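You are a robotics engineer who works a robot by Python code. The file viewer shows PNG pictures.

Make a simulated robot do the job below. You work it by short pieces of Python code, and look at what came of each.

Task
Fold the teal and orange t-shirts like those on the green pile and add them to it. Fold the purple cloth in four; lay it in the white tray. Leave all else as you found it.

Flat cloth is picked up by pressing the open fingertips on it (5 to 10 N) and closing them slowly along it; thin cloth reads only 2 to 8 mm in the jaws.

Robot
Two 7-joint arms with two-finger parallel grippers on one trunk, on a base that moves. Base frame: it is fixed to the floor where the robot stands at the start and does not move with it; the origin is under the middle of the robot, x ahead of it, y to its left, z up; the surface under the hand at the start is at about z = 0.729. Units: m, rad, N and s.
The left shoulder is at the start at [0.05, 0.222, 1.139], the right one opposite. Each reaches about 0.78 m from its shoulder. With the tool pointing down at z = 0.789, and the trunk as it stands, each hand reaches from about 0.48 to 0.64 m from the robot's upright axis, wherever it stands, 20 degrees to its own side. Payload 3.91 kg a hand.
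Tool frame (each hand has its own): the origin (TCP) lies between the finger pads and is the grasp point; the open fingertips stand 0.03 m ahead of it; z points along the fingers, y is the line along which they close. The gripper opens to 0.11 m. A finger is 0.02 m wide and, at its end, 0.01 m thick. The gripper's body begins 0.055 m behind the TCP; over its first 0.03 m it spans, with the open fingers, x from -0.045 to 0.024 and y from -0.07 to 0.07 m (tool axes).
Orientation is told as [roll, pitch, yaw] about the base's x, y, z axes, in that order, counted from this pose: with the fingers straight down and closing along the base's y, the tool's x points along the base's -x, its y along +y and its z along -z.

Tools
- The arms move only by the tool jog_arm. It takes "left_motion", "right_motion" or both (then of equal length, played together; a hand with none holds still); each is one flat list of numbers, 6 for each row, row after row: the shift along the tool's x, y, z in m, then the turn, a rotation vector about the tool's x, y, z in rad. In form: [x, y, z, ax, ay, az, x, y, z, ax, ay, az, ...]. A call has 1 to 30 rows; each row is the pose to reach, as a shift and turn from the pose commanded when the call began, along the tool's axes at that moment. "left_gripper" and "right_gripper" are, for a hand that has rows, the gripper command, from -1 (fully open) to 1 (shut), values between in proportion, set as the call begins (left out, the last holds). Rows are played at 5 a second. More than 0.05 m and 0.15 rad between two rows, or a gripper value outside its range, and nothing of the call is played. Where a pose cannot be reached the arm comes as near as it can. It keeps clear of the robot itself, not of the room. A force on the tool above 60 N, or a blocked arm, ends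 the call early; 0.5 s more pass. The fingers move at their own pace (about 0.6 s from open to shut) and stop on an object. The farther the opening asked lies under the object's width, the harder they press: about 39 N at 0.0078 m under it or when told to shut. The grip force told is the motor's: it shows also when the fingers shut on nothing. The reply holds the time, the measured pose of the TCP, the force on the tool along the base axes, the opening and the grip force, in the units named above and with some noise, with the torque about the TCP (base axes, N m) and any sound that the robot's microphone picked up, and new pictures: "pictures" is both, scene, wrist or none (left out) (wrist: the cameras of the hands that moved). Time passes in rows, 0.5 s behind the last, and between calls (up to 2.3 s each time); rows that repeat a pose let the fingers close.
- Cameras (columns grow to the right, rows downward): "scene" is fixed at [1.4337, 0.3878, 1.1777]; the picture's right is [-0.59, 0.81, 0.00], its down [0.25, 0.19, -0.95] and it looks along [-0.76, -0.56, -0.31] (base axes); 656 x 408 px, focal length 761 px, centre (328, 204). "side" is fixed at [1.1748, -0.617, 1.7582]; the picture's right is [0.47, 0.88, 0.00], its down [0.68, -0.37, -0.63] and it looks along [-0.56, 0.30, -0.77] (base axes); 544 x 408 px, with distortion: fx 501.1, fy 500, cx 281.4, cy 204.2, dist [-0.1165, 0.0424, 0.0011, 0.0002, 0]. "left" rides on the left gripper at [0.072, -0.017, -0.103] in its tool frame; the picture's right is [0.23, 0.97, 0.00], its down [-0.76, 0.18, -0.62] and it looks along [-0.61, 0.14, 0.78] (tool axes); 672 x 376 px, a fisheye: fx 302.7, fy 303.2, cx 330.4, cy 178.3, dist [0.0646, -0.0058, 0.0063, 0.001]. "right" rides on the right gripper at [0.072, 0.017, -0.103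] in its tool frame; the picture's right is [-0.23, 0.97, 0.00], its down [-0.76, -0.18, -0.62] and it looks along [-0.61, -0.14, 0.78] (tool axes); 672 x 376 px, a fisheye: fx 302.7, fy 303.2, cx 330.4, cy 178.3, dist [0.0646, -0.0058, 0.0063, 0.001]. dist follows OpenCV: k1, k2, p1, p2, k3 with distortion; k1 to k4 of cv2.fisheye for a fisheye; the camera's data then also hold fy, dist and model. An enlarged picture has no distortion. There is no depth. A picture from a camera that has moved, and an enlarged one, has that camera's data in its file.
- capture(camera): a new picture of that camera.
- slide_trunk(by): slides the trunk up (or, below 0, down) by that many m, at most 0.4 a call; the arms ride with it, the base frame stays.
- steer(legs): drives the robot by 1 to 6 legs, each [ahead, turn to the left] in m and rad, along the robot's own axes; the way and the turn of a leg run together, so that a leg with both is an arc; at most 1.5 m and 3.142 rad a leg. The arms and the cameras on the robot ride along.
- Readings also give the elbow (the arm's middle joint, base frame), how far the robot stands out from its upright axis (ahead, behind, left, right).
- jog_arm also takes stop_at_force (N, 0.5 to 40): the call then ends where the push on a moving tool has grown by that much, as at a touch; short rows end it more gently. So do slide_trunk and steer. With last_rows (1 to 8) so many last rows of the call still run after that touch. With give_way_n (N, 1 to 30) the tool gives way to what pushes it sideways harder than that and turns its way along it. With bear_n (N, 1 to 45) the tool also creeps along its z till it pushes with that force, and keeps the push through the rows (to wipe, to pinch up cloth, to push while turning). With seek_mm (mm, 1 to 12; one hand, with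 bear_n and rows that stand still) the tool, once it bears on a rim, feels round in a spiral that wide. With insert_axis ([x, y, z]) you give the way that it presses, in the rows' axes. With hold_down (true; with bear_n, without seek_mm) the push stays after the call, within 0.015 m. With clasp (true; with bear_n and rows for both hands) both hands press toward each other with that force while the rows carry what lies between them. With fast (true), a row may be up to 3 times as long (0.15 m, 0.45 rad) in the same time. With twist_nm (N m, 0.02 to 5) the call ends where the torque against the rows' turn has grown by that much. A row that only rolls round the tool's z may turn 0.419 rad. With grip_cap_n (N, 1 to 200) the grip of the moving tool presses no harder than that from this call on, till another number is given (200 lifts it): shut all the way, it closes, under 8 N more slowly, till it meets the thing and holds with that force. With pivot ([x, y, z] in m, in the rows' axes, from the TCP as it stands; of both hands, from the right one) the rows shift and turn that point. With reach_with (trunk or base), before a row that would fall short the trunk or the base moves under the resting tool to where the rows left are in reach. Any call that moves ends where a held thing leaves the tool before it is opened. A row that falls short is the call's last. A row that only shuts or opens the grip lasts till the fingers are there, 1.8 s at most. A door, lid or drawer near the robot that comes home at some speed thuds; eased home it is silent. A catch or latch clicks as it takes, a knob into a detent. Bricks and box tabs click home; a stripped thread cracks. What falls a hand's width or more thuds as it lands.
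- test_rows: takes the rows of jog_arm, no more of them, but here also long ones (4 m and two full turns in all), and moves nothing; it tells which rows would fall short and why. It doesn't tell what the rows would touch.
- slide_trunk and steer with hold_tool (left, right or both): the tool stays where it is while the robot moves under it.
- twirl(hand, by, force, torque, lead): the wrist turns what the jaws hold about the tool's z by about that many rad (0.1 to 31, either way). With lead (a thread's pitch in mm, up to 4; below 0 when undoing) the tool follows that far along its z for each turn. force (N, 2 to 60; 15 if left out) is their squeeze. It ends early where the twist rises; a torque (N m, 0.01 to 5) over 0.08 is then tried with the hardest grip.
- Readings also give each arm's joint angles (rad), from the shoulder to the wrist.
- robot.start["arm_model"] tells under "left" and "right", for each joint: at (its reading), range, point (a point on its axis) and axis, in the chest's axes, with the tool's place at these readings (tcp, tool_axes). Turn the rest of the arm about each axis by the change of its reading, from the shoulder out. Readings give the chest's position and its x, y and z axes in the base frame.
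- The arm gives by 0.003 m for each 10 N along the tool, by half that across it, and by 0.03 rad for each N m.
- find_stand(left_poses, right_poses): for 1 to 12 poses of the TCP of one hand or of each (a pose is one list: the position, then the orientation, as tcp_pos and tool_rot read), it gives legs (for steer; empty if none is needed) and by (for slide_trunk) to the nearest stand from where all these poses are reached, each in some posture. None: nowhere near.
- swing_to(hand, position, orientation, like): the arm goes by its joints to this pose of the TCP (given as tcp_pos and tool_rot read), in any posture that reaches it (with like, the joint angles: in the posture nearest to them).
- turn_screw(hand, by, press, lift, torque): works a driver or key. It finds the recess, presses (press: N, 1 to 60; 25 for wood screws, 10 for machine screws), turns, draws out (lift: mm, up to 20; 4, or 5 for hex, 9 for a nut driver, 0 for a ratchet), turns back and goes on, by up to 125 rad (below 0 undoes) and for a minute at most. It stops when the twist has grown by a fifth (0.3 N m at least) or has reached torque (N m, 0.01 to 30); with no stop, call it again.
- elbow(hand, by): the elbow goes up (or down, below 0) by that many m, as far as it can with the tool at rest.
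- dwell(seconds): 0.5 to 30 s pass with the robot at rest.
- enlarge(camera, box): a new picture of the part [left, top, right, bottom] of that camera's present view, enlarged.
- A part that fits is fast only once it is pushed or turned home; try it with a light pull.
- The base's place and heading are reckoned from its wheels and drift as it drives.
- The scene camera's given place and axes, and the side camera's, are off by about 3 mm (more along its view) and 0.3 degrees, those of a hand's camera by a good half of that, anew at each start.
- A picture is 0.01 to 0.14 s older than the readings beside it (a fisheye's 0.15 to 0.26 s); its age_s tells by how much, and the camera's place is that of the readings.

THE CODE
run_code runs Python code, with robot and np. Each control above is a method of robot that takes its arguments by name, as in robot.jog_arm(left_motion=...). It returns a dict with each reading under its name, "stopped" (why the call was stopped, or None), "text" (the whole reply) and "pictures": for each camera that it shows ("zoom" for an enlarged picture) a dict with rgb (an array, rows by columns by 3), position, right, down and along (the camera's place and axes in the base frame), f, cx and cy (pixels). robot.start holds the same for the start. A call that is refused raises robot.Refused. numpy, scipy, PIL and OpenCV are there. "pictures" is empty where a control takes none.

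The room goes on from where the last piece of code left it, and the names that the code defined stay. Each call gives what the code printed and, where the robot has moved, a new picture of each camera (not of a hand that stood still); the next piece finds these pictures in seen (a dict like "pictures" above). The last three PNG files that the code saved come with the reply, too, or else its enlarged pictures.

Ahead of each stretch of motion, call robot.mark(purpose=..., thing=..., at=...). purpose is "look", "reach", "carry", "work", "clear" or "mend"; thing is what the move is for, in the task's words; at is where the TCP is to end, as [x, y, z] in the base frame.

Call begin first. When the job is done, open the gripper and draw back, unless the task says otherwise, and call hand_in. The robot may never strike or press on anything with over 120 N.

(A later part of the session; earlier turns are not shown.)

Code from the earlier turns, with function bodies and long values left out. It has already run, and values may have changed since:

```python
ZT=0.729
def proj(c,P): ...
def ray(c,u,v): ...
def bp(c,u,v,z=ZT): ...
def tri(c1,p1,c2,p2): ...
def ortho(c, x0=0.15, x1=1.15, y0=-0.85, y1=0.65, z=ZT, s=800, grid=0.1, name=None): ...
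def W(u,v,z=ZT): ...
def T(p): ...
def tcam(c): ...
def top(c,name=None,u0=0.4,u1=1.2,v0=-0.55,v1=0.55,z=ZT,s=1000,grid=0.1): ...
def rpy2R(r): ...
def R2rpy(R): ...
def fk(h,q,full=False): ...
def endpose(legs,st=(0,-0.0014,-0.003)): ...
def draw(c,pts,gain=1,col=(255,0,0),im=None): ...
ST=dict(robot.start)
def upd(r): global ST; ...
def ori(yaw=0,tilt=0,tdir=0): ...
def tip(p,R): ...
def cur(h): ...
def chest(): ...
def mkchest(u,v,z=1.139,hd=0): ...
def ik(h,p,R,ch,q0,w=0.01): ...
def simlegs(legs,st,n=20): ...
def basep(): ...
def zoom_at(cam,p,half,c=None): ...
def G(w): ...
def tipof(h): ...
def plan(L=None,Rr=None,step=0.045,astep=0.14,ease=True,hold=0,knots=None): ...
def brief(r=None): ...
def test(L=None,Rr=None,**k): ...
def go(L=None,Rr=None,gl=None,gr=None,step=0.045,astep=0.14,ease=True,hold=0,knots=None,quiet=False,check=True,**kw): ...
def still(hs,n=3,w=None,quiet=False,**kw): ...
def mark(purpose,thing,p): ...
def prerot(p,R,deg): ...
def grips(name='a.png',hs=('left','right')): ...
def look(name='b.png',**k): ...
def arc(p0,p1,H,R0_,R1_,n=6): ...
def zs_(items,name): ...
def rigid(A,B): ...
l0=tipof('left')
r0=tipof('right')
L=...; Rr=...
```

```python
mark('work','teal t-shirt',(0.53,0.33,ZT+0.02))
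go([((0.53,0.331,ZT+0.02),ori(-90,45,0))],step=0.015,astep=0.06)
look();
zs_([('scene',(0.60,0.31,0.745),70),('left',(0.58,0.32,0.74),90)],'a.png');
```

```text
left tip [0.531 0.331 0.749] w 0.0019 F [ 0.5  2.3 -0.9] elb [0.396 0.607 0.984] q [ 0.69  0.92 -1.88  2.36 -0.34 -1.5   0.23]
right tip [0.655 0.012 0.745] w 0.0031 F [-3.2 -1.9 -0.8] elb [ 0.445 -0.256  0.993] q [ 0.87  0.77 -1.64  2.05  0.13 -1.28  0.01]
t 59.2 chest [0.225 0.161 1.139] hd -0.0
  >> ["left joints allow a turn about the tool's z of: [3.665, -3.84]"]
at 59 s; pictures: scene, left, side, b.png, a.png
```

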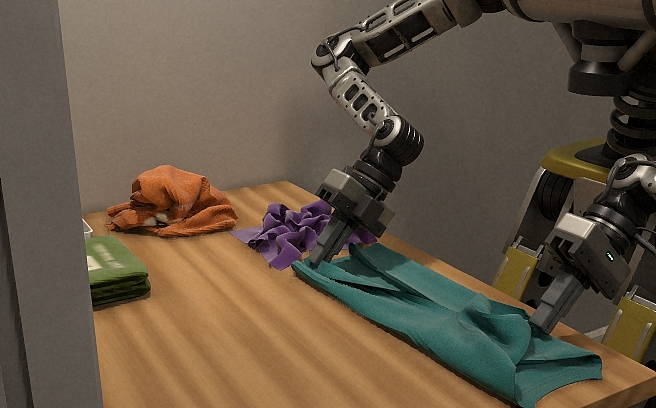

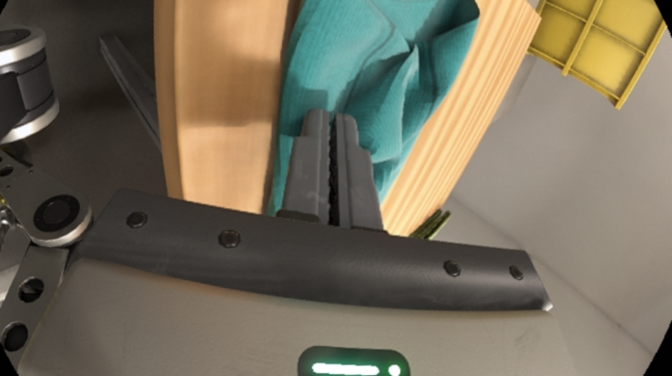

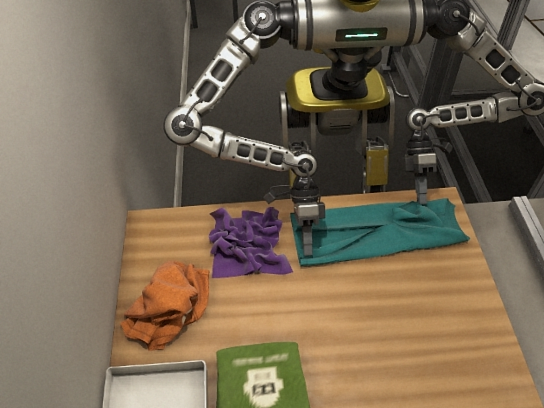

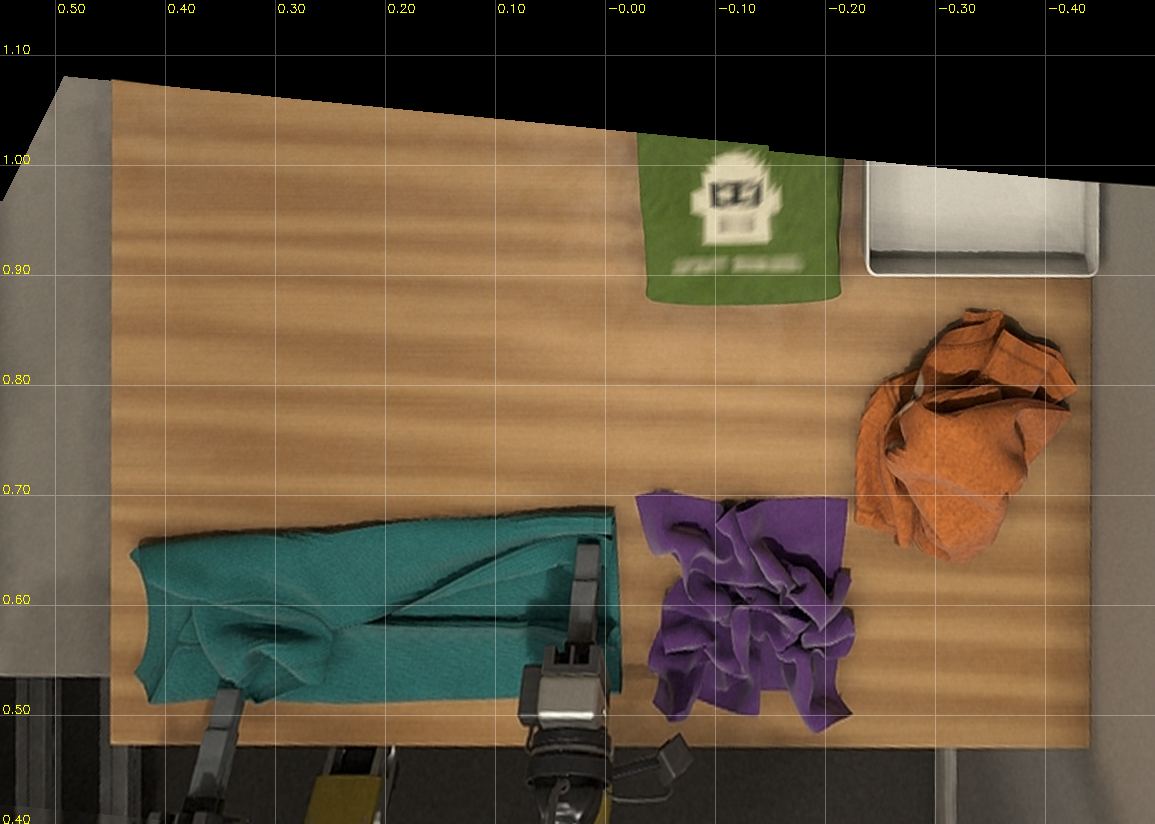

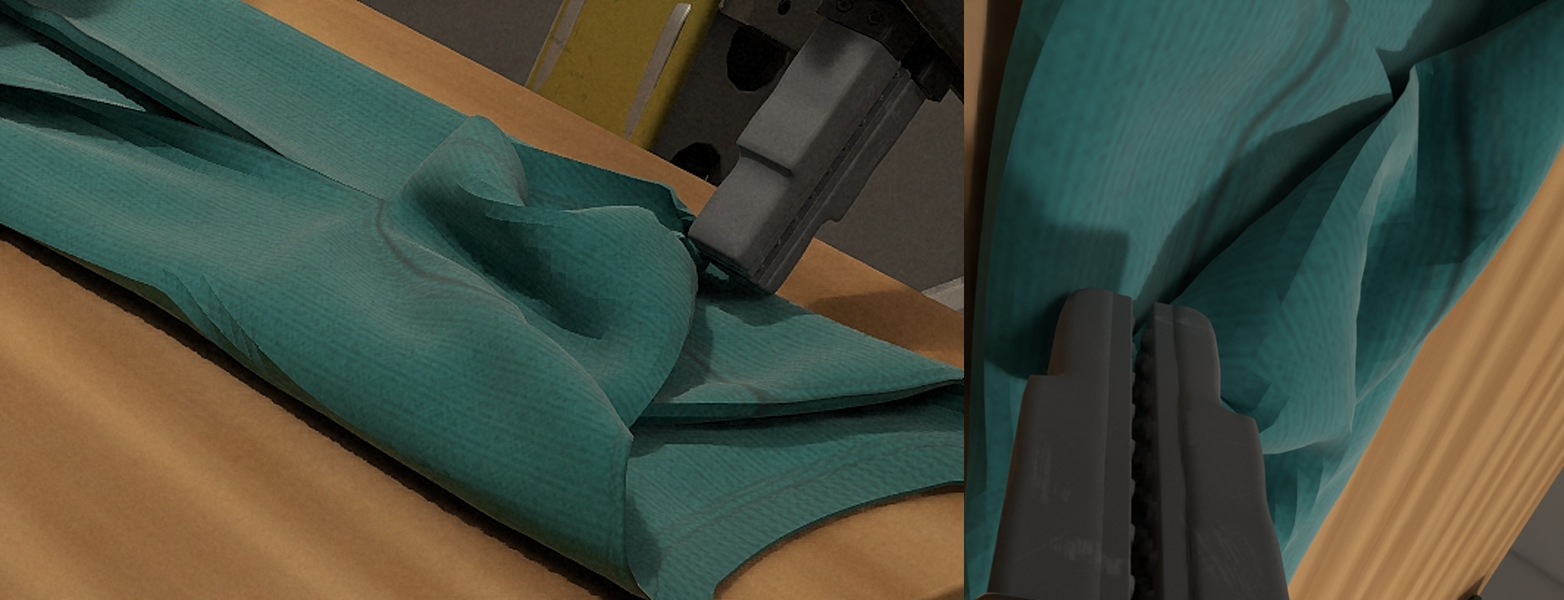

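```python
mark('work','teal t-shirt',(0.565,0.33,ZT+0.03))
go([((0.565,0.329,ZT+0.05),None),((0.585,0.328,ZT+0.05),None),((0.562,0.328,ZT+0.03),ori(-90,50,0))],step=0.02,quiet=True)
mark('clear','teal t-shirt',(0.53,0.36,0.83))
l0=tipof('left');r0=tipof('right')
go([(l0+[-0.01,0,0.004],None),(l0+[-0.035,0,0.02],None),((0.52,0.36,0.84),ori(-90,15,0))],
   [(r0+[-0.006,0,0.005],None),(r0+[-0.03,0,0.025],None),((0.62,0.06,0.84),ori(90,10,0))],gl=0.02,gr=0.017,step=0.025,knots=[0,1.2,3,8])
look();
zs_([('scene',(0.60,0.31,0.745),70),('scene',(0.62,0.02,0.74),55)],'a.png');
```

```text
Traceback (most recent call last):
  File "code29", line 6, in <module>
    go([(l0+[-0.01,0,0.004],None),(l0+[-0.035,0,0.02],None),((0.52,0.36,0.84),ori(-90,15,0))],
    ~~^^^^^^^^^^^^^^^^^^^^^^^^^^^^^^^^^^^^^^^^^^^^^^^^^^^^^^^^^^^^^^^^^^^^^^^^^^^^^^^^^^^^^^^^
  File "code13", line 46, in go
    if 'short' in t: raise RuntimeError(t)
                     ^^^^^^^^^^^^^^^^^^^^^
RuntimeError: left hand would fall short: row 4, 5, 6, 7, 8 (row 4: joint 4 at its end (1 is at the shoulder); short by 0.008 m and 0.07 rad; the last pose is in reach with the trunk moved by 0.05 m; with reach_with the robot looks for a place from which the rows are in reach)
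at 61 s; pictures: scene, left, side
```

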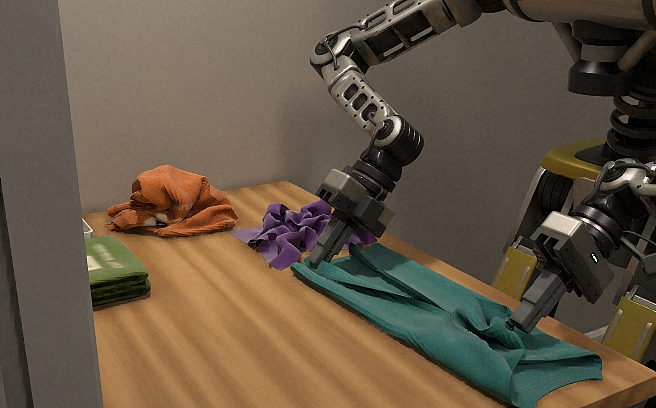

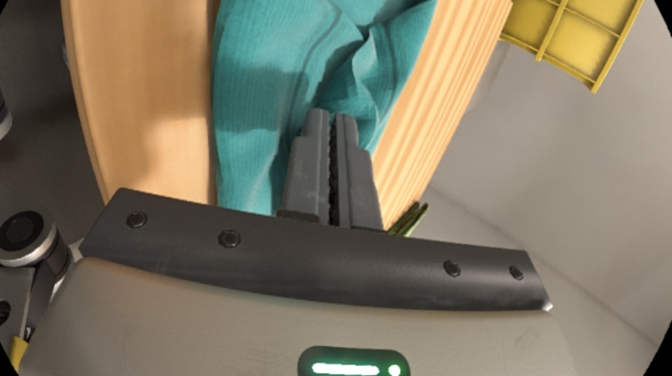

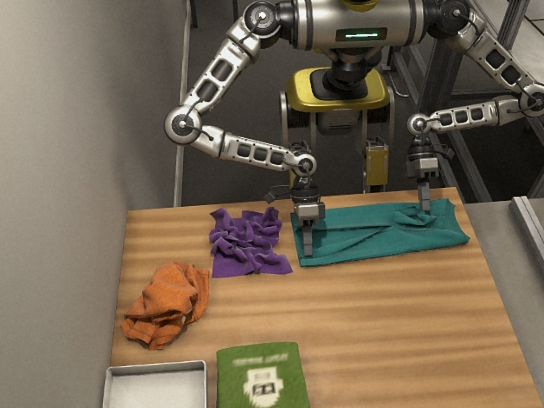

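```python
l0=tipof('left');r0=tipof('right')
go([(l0+[-0.01,0,0.003],None),(l0+[-0.035,0,0.015],ori(-90,38,0)),((0.54,0.36,0.84),ori(-90,0,0))],
   [(r0+[-0.006,0,0.005],None),(r0+[-0.03,0,0.025],None),((0.62,0.06,0.84),ori(90,0,0))],gl=0.02,gr=0.017,step=0.025,knots=[0,1.2,3,8])
look();
zs_([('scene',(0.60,0.31,0.745),70),('scene',(0.62,0.02,0.74),55)],'a.png');
```

```text
left tip [0.541 0.36  0.84 ] w 0.0198 F [-0.7  3.1  1.6] elb [0.435 0.627 1.076] q [ 1.18  1.03 -1.45  2.29  1.28 -1.54 -0.32]
right tip [0.619 0.06  0.84 ] w 0.017 F [-0.8 -0.2 -0.6] elb [ 0.517 -0.209  1.047] q [ 1.2   0.58 -1.39  1.89  1.27 -1.64 -0.3 ]
t 65.5 chest [0.225 0.161 1.139] hd -0.0
  >> ["left joints allow a turn about the tool's z of: [2.618, -3.316]", "right joints allow a turn about the tool's z of: [3.491, -2.618]"]
at 65 s; pictures: scene, right, left, side, b.png, a.png
```

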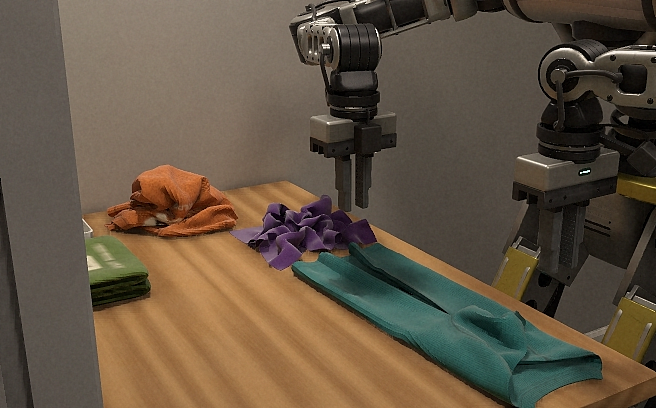

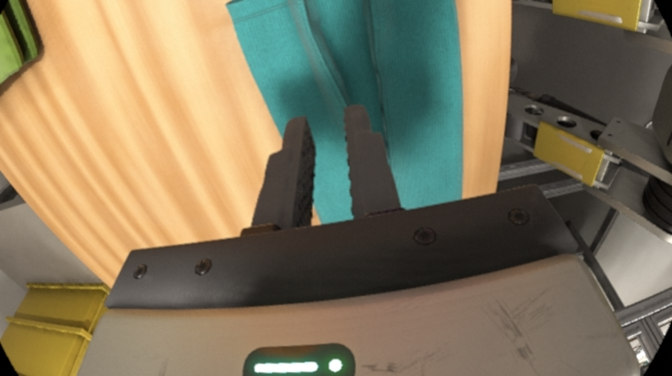

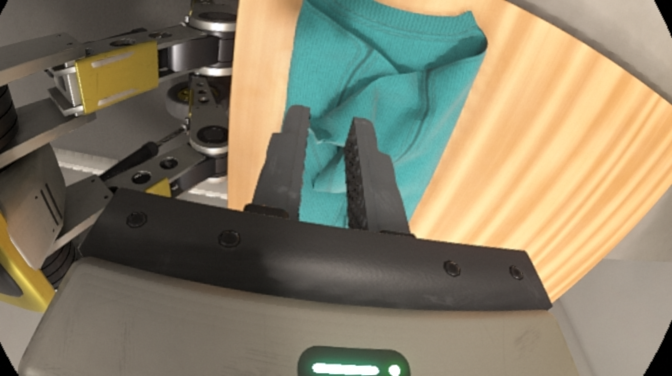

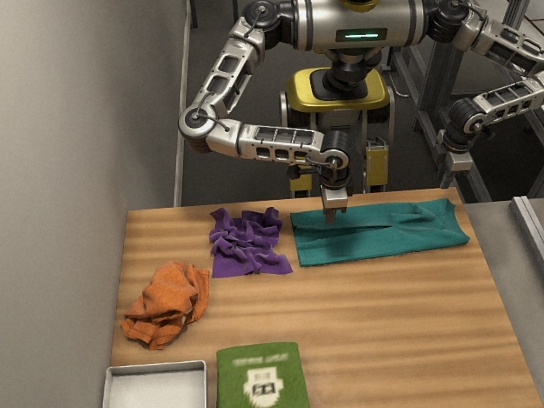

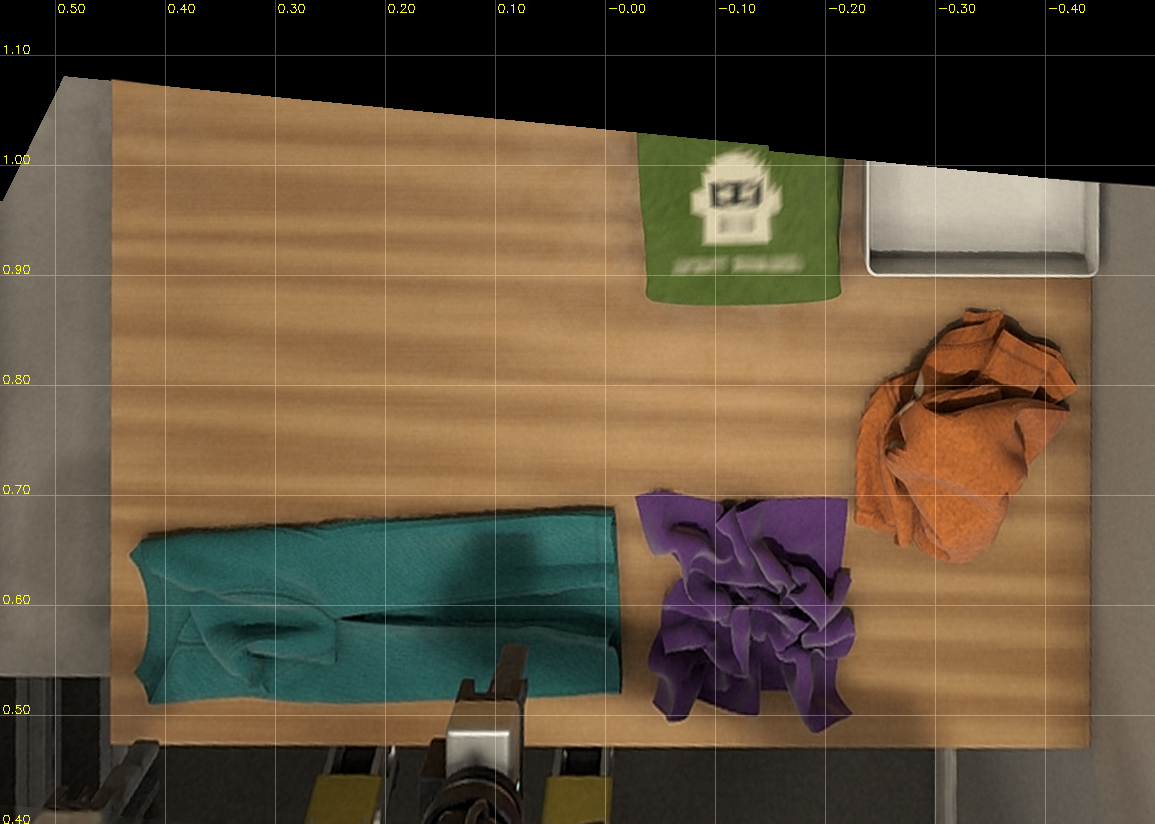

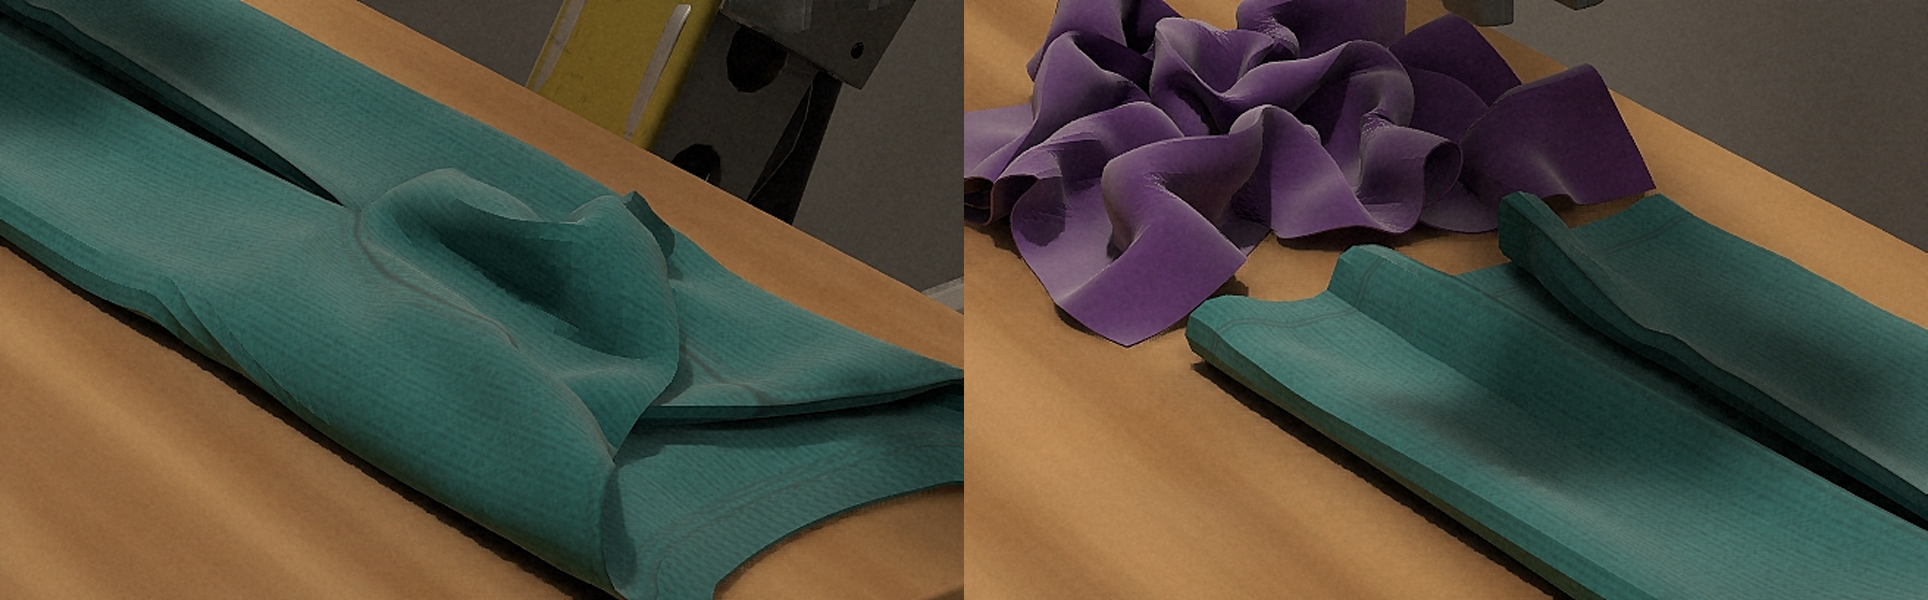

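```python
zz=zs_([('side',(0.58,0.31,0.75),42),('left',(0.57,0.31,0.75),80)],'a.png')
zc=zs_([('scene',(0.60,0.31,0.745),70)],'b.png')
print([z['rgb'].shape for z in zz+zc])
```

```text
[(410, 544, 3), (672, 672, 3), (408, 656, 3)]
at 65 s; pictures: a.png, b.png
```

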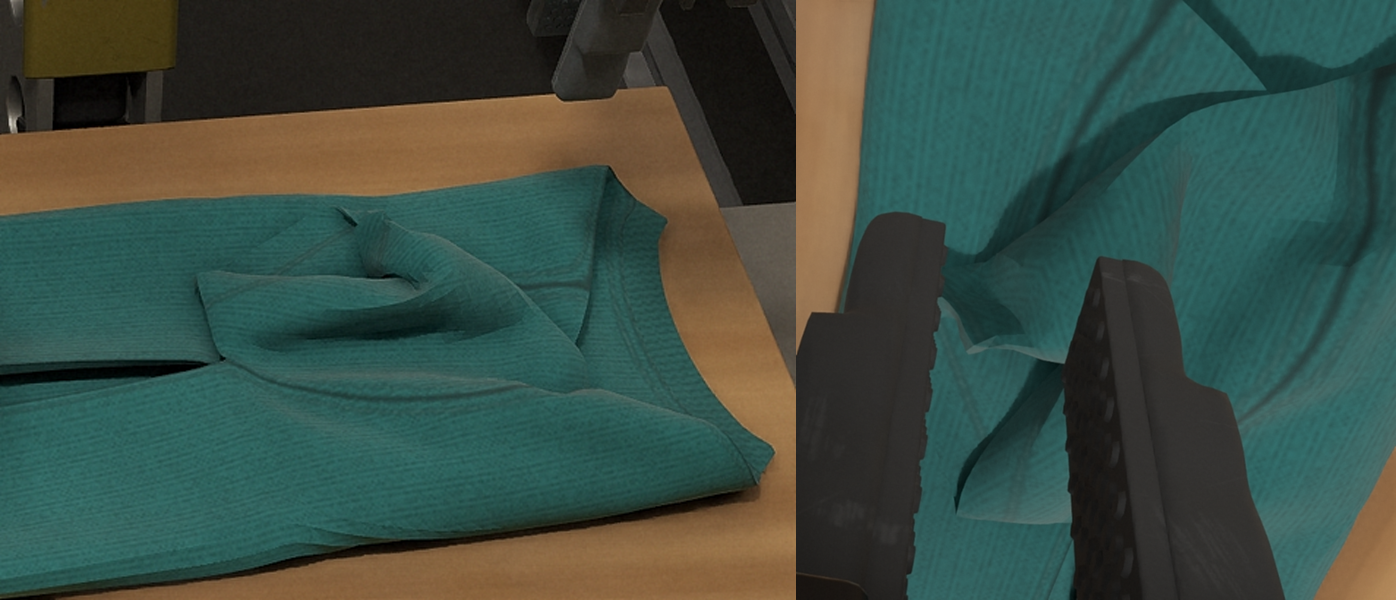

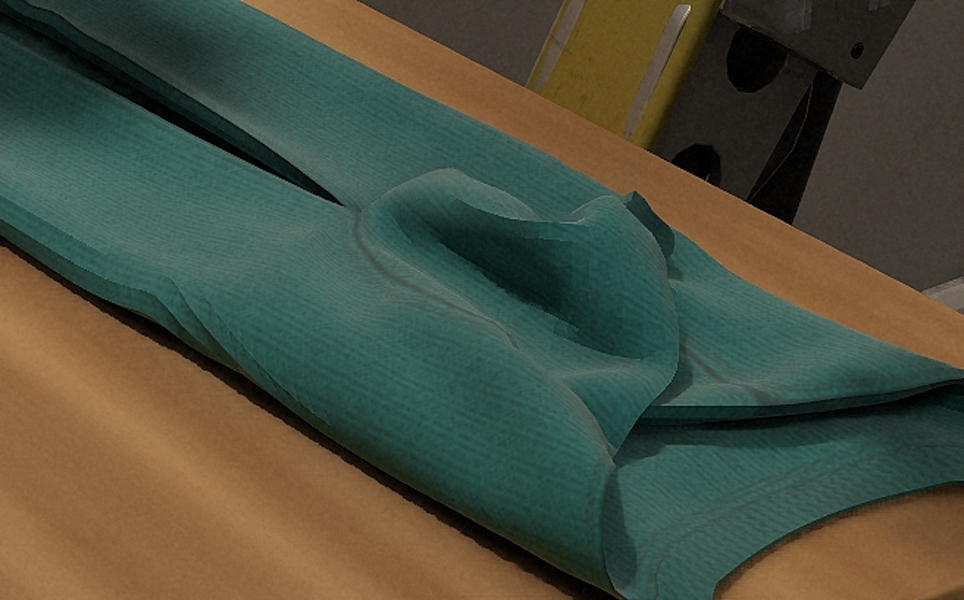

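```python
k1=410/600;k2=408/600
for a,b in [((198,272),(450,170)),((338,207),(637,190)),((420,283),(585,222)),((222,358),(358,207)),((590,390),(612,460)),((757,487),(618,598))]:
    p,e=tri(zz[0],(a[0]*k1,a[1]*k1),zc[0],(b[0]*k2,b[1]*k2));print(T(p),round(e,4))
```

```text
[0.556 0.243 0.746] 0.0021
[0.537 0.299 0.756] 0.0059
[0.577 0.318 0.763] 0.01
[0.592 0.244 0.743] 0.0034
[0.615 0.376 0.733] 0.0002
[0.659 0.423 0.732] 0.0032
at 65 s; pictures: none, as the robot has not moved
```

```python
mark('work','teal t-shirt',(0.562,0.295,ZT+0.006))
Rt_=ori(-90,2,180)
go([((0.60,0.305,0.79),Rt_),((0.604,0.297,ZT+0.013),Rt_)],gl=0.003,step=0.035,quiet=True)
still(['left'],n=4,bear_n=5)
l0=tipof('left')
go([(l0+[-0.042,0,0.001],None)],gl=0.095,step=0.016,ease=False,hold=2,bear_n=4)
look();
zs_([('scene',(0.60,0.31,0.745),70),('left',(0.57,0.30,0.74),130)],'a.png');
```

```text
left tip [0.604 0.297 0.738] w 0.0019 F [-0.2  0.7  1.5] elb [0.491 0.553 1.021] q [ 1.07  0.68 -1.56  1.82  1.14 -1.39 -0.38]
right tip [0.62 0.06 0.84] w 0.017 F [-0.8 -0.5 -0.6] elb [ 0.516 -0.209  1.047] q [ 1.2   0.58 -1.39  1.89  1.26 -1.64 -0.3 ]
t 68.5 chest [0.224 0.161 1.138] hd -0.0
  >> ["left joints allow a turn about the tool's z of: [2.618, -4.014]"]
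left tip [0.562 0.298 0.738] w 0.0952 F [0.7 0.5 2.4] elb [0.478 0.566 1.016] q [ 1.03  0.73 -1.58  1.98  1.07 -1.41 -0.27]
right tip [0.62 0.06 0.84] w 0.017 F [-0.6 -0.6 -0.8] elb [ 0.516 -0.209  1.047] q [ 1.2   0.58 -1.39  1.89  1.26 -1.64 -0.3 ]
t 69.6 chest [0.225 0.161 1.138] hd -0.0
  >> ["left joints allow a turn about the tool's z of: [2.793, -3.84]"]
at 70 s; pictures: scene, left, side, b.png, a.png
```

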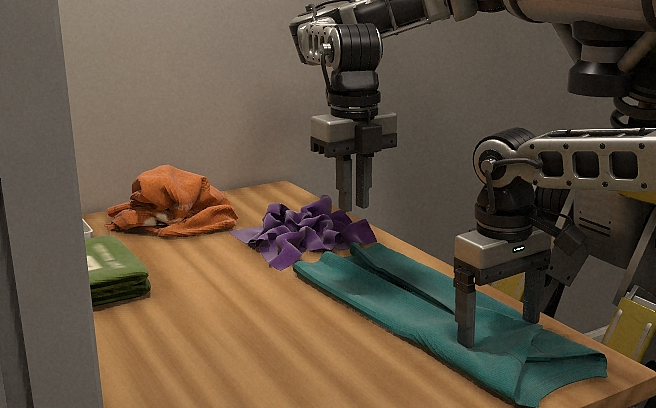

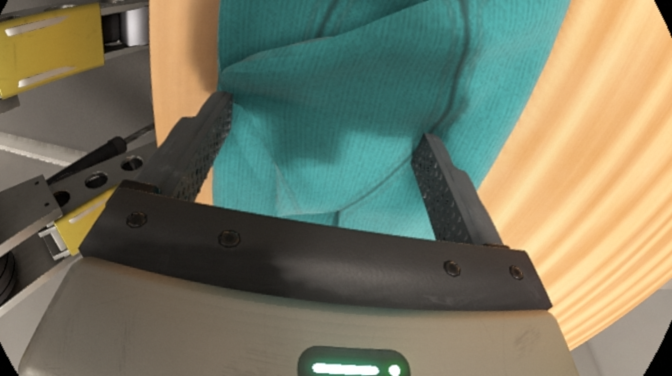

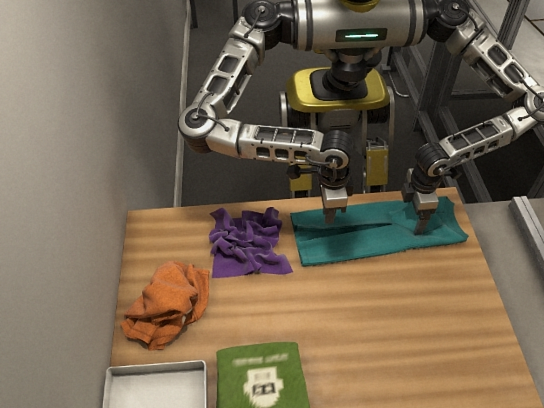

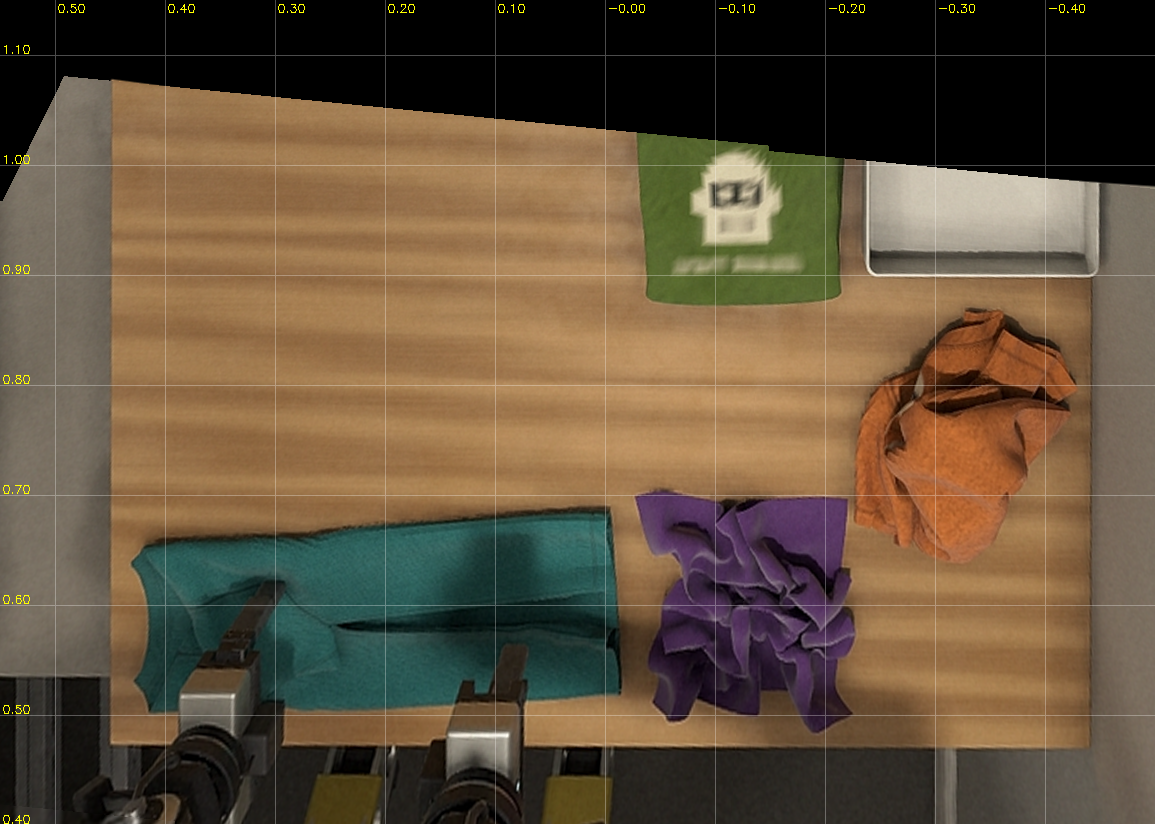

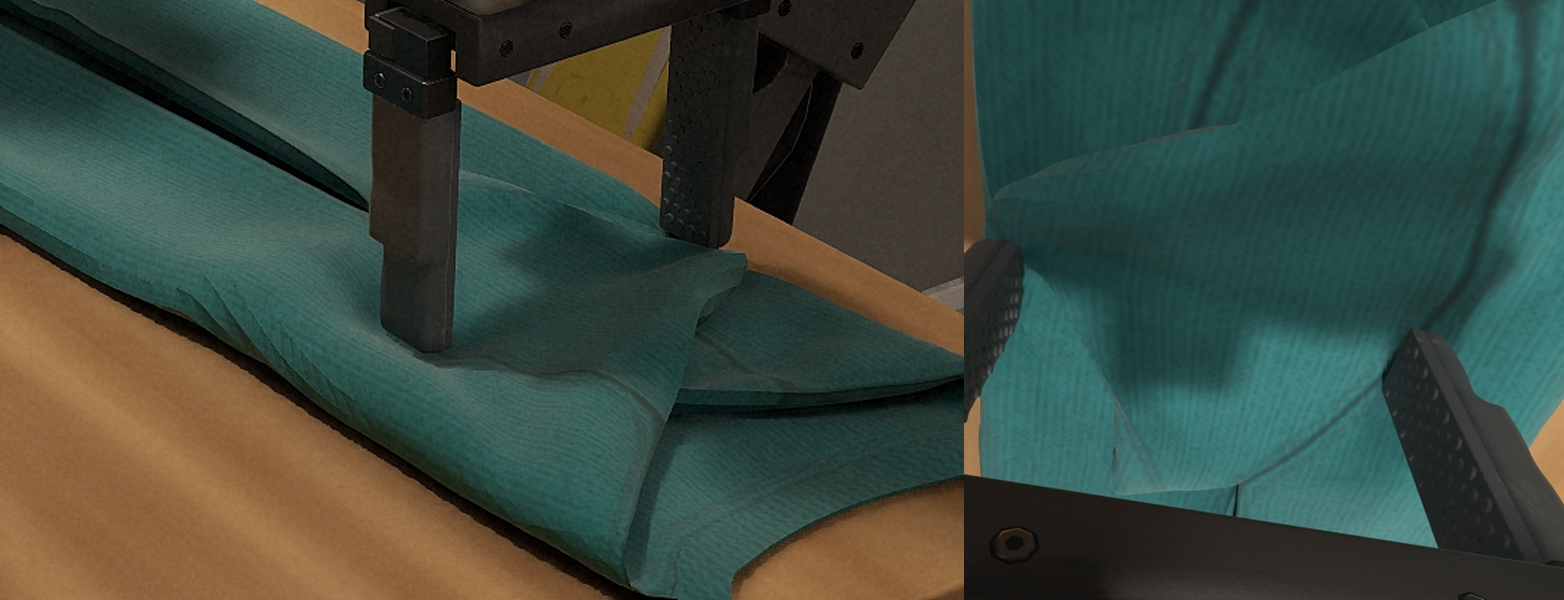

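```python
mark('reach','teal t-shirt',(0.596,0.018,ZT))
l0=tipof('left')
go([(l0+[0,0,0.025],None),((0.58,0.22,0.81),ori(-60)),((0.596,0.03,0.79),ori(3.5))],
   [((0.61,0.03,0.85),None),((0.58,-0.10,0.88),ori(90)),((0.54,-0.19,0.90),ori(90))],gl=0.04,gr=0.05,knots=[0,1,4,10])
zs_([('left',(0.596,0.0,0.735),110)],'a.png');
top(robot.capture(camera='left')['pictures']['left'],'b.png',0.45,0.75,-0.12,0.2,z=0.733,s=2500,grid=0.02);
```

```text
left tip [0.596 0.03  0.788] w 0.0412 F [-0.2  1.9  0.2] elb [0.524 0.308 0.991] q [ 1.02 -0.18 -1.36  1.26  0.97 -1.68  1.43]
right tip [ 0.541 -0.19   0.9  ] w 0.0502 F [-0.6  0.8 -0.3] elb [ 0.307 -0.358  1.131] q [ 1.15  1.52 -1.21  2.22  1.52 -1.54 -0.88]
t 72.9 chest [0.225 0.161 1.139] hd -0.0
  >> ["left joints allow a turn about the tool's z of: [4.538, -1.745]", "right joints allow a turn about the tool's z of: [3.84, -2.094]"]
at 73 s; pictures: scene, right, left, side, a.png, b.png
```

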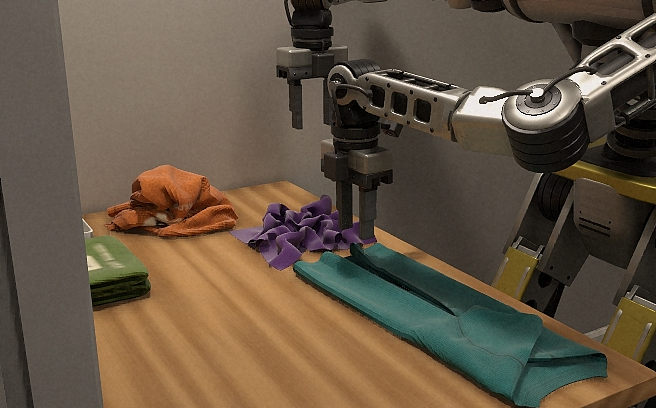

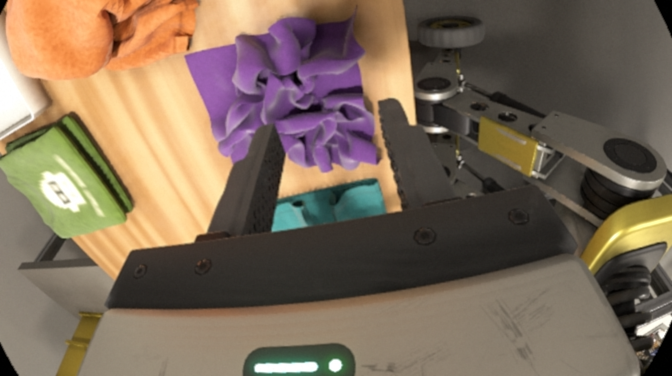

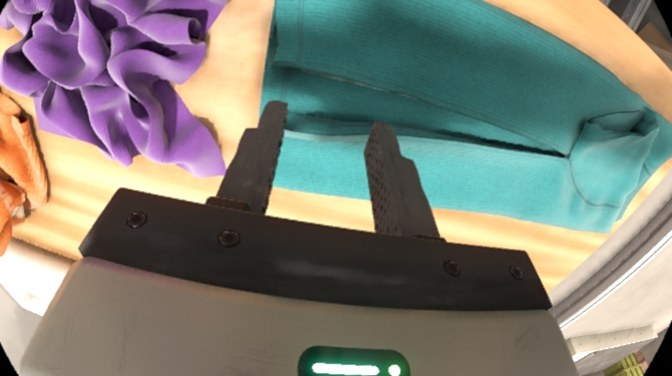

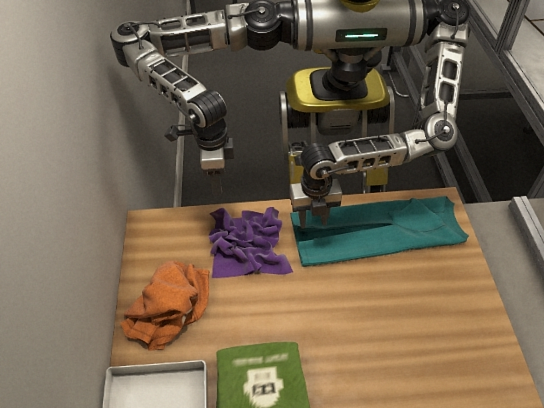

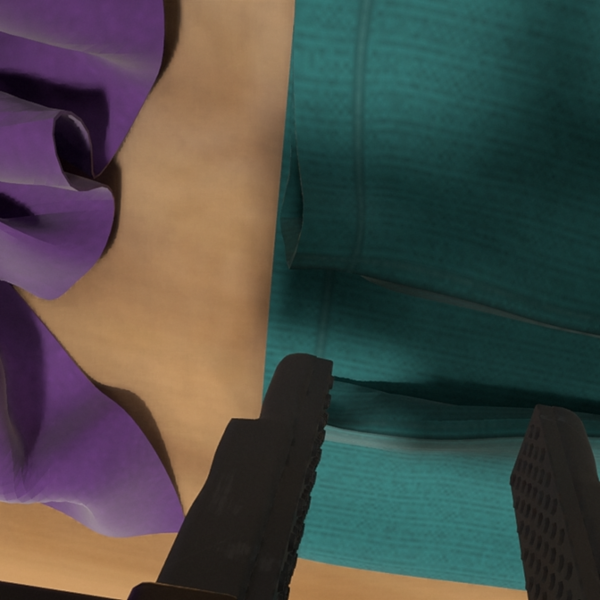

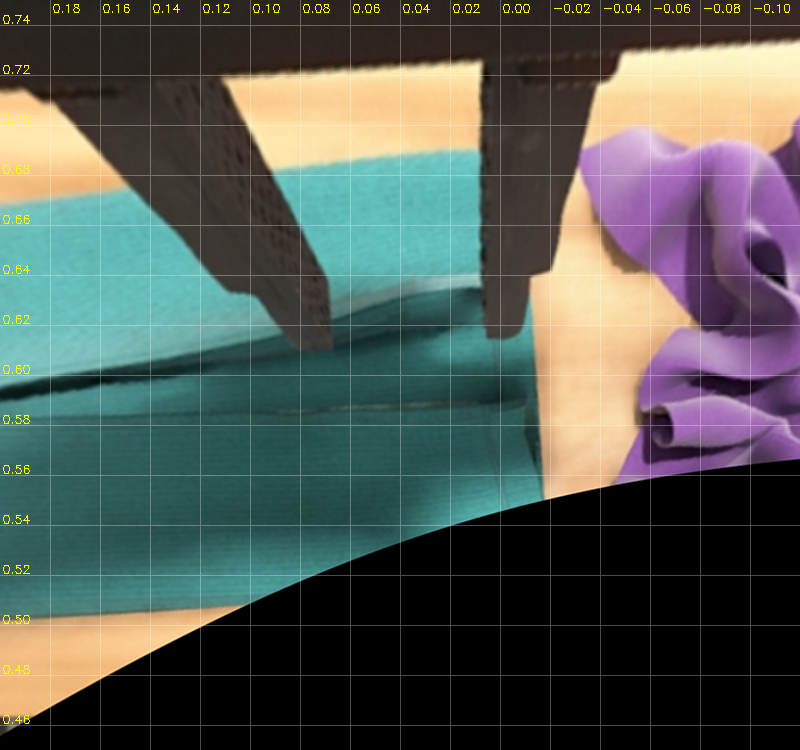

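```python
go([((0.602,0.014,ZT+0.011),ori(-3.5))],quiet=True)
still(['left'],n=5,bear_n=8,quiet=True)
still(['left'],n=3,w=0,bear_n=8,grip_cap_n=35)
grips(hs=['left']);look();
```

```text
left tip [0.602 0.013 0.731] w 0.0037 F [1.6 1.  8.6] elb [0.507 0.285 0.978] q [ 0.96 -0.26 -1.44  1.05  0.91 -1.52  1.24]
right tip [ 0.541 -0.19   0.9  ] w 0.0502 F [ 0.   0.8 -0.5] elb [ 0.307 -0.358  1.131] q [ 1.15  1.52 -1.21  2.22  1.52 -1.54 -0.88]
t 77.2 chest [0.224 0.161 1.139] hd -0.0
  >> ["left joints allow a turn about the tool's z of: [4.363, -1.92]"]
at 77 s; pictures: scene, left, side, a.png, b.png
```

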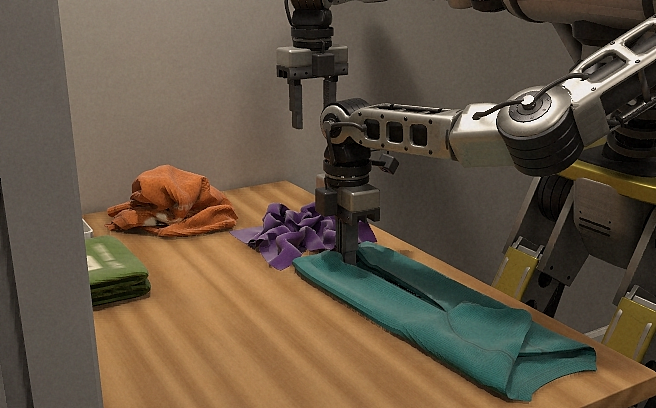

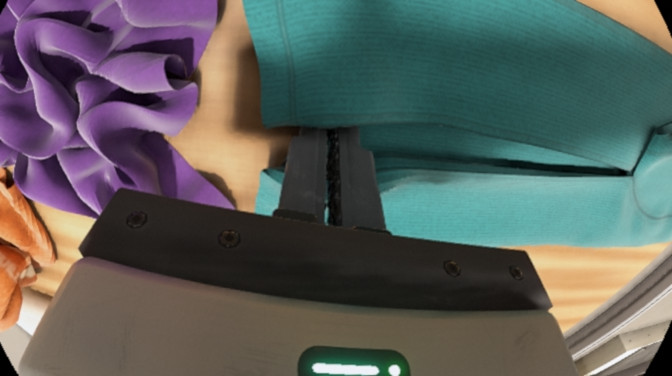

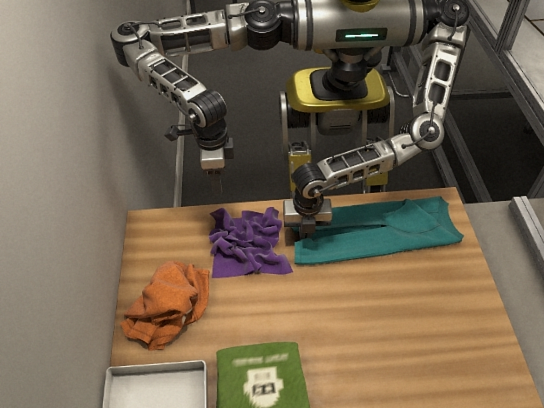

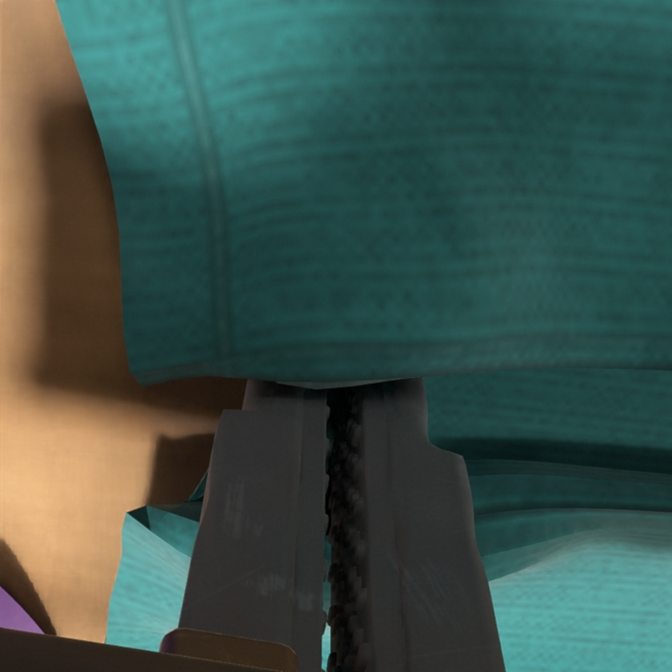

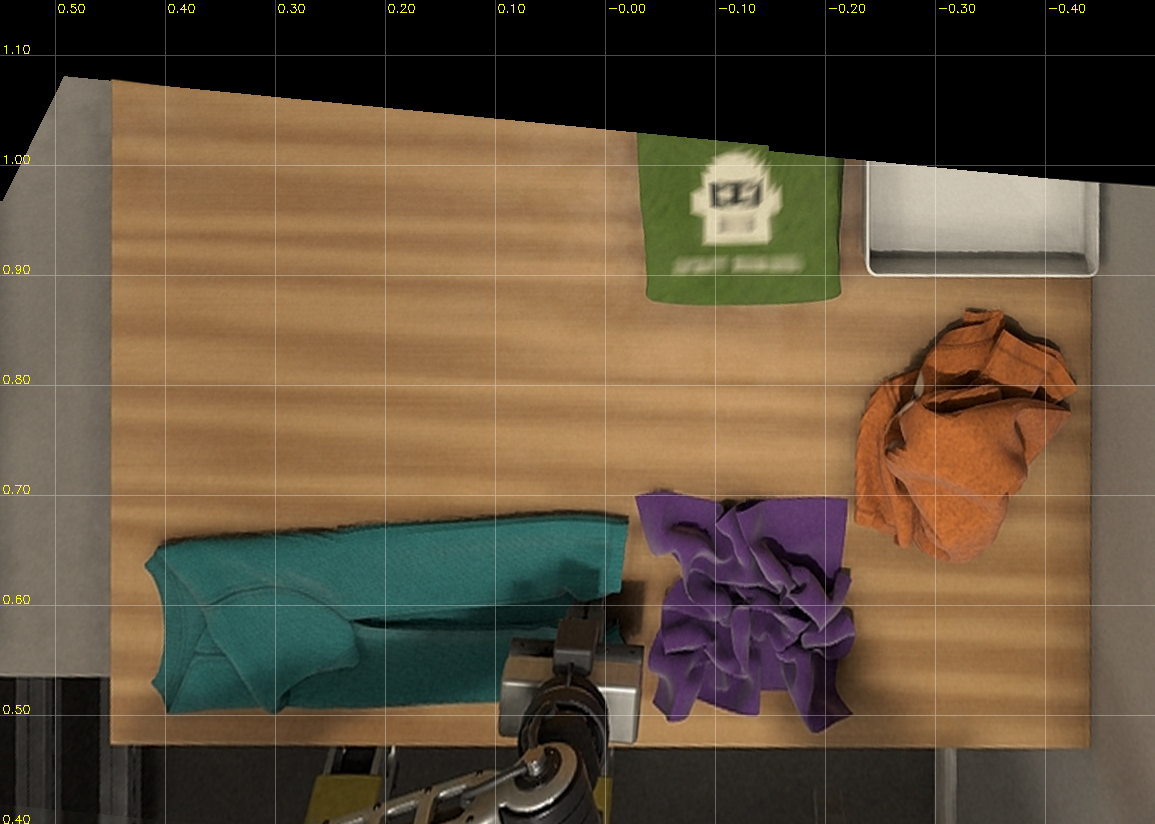

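```python
mark('work','teal t-shirt',(0.578,0.355,ZT+0.03))
L=arc(tipof('left'),(0.578,0.352,ZT+0.035),0.135,cur('left')[1],ori(3.5,50,-90+3.5),n=8)
go(L,step=0.03)
look();
zs_([('scene',(0.60,0.28,0.76),120),('side',(0.58,0.29,0.75),60)],'a.png');
```

```text
left tip [0.579 0.353 0.761] w 0.0034 F [-0.4  1.4  0.5] elb [0.321 0.639 0.992] q [ 0.19  1.08 -0.65  1.78  1.88 -0.96  0.16]
right tip [ 0.541 -0.19   0.9  ] w 0.0502 F [-0.3  0.2 -0.2] elb [ 0.307 -0.358  1.13 ] q [ 1.15  1.52 -1.21  2.22  1.52 -1.54 -0.88]
t 81.2 chest [0.225 0.161 1.138] hd -0.0
  >> ["left joints allow a turn about the tool's z of: [3.142, -2.967]"]
at 81 s; pictures: scene, left, side, b.png, a.png
```

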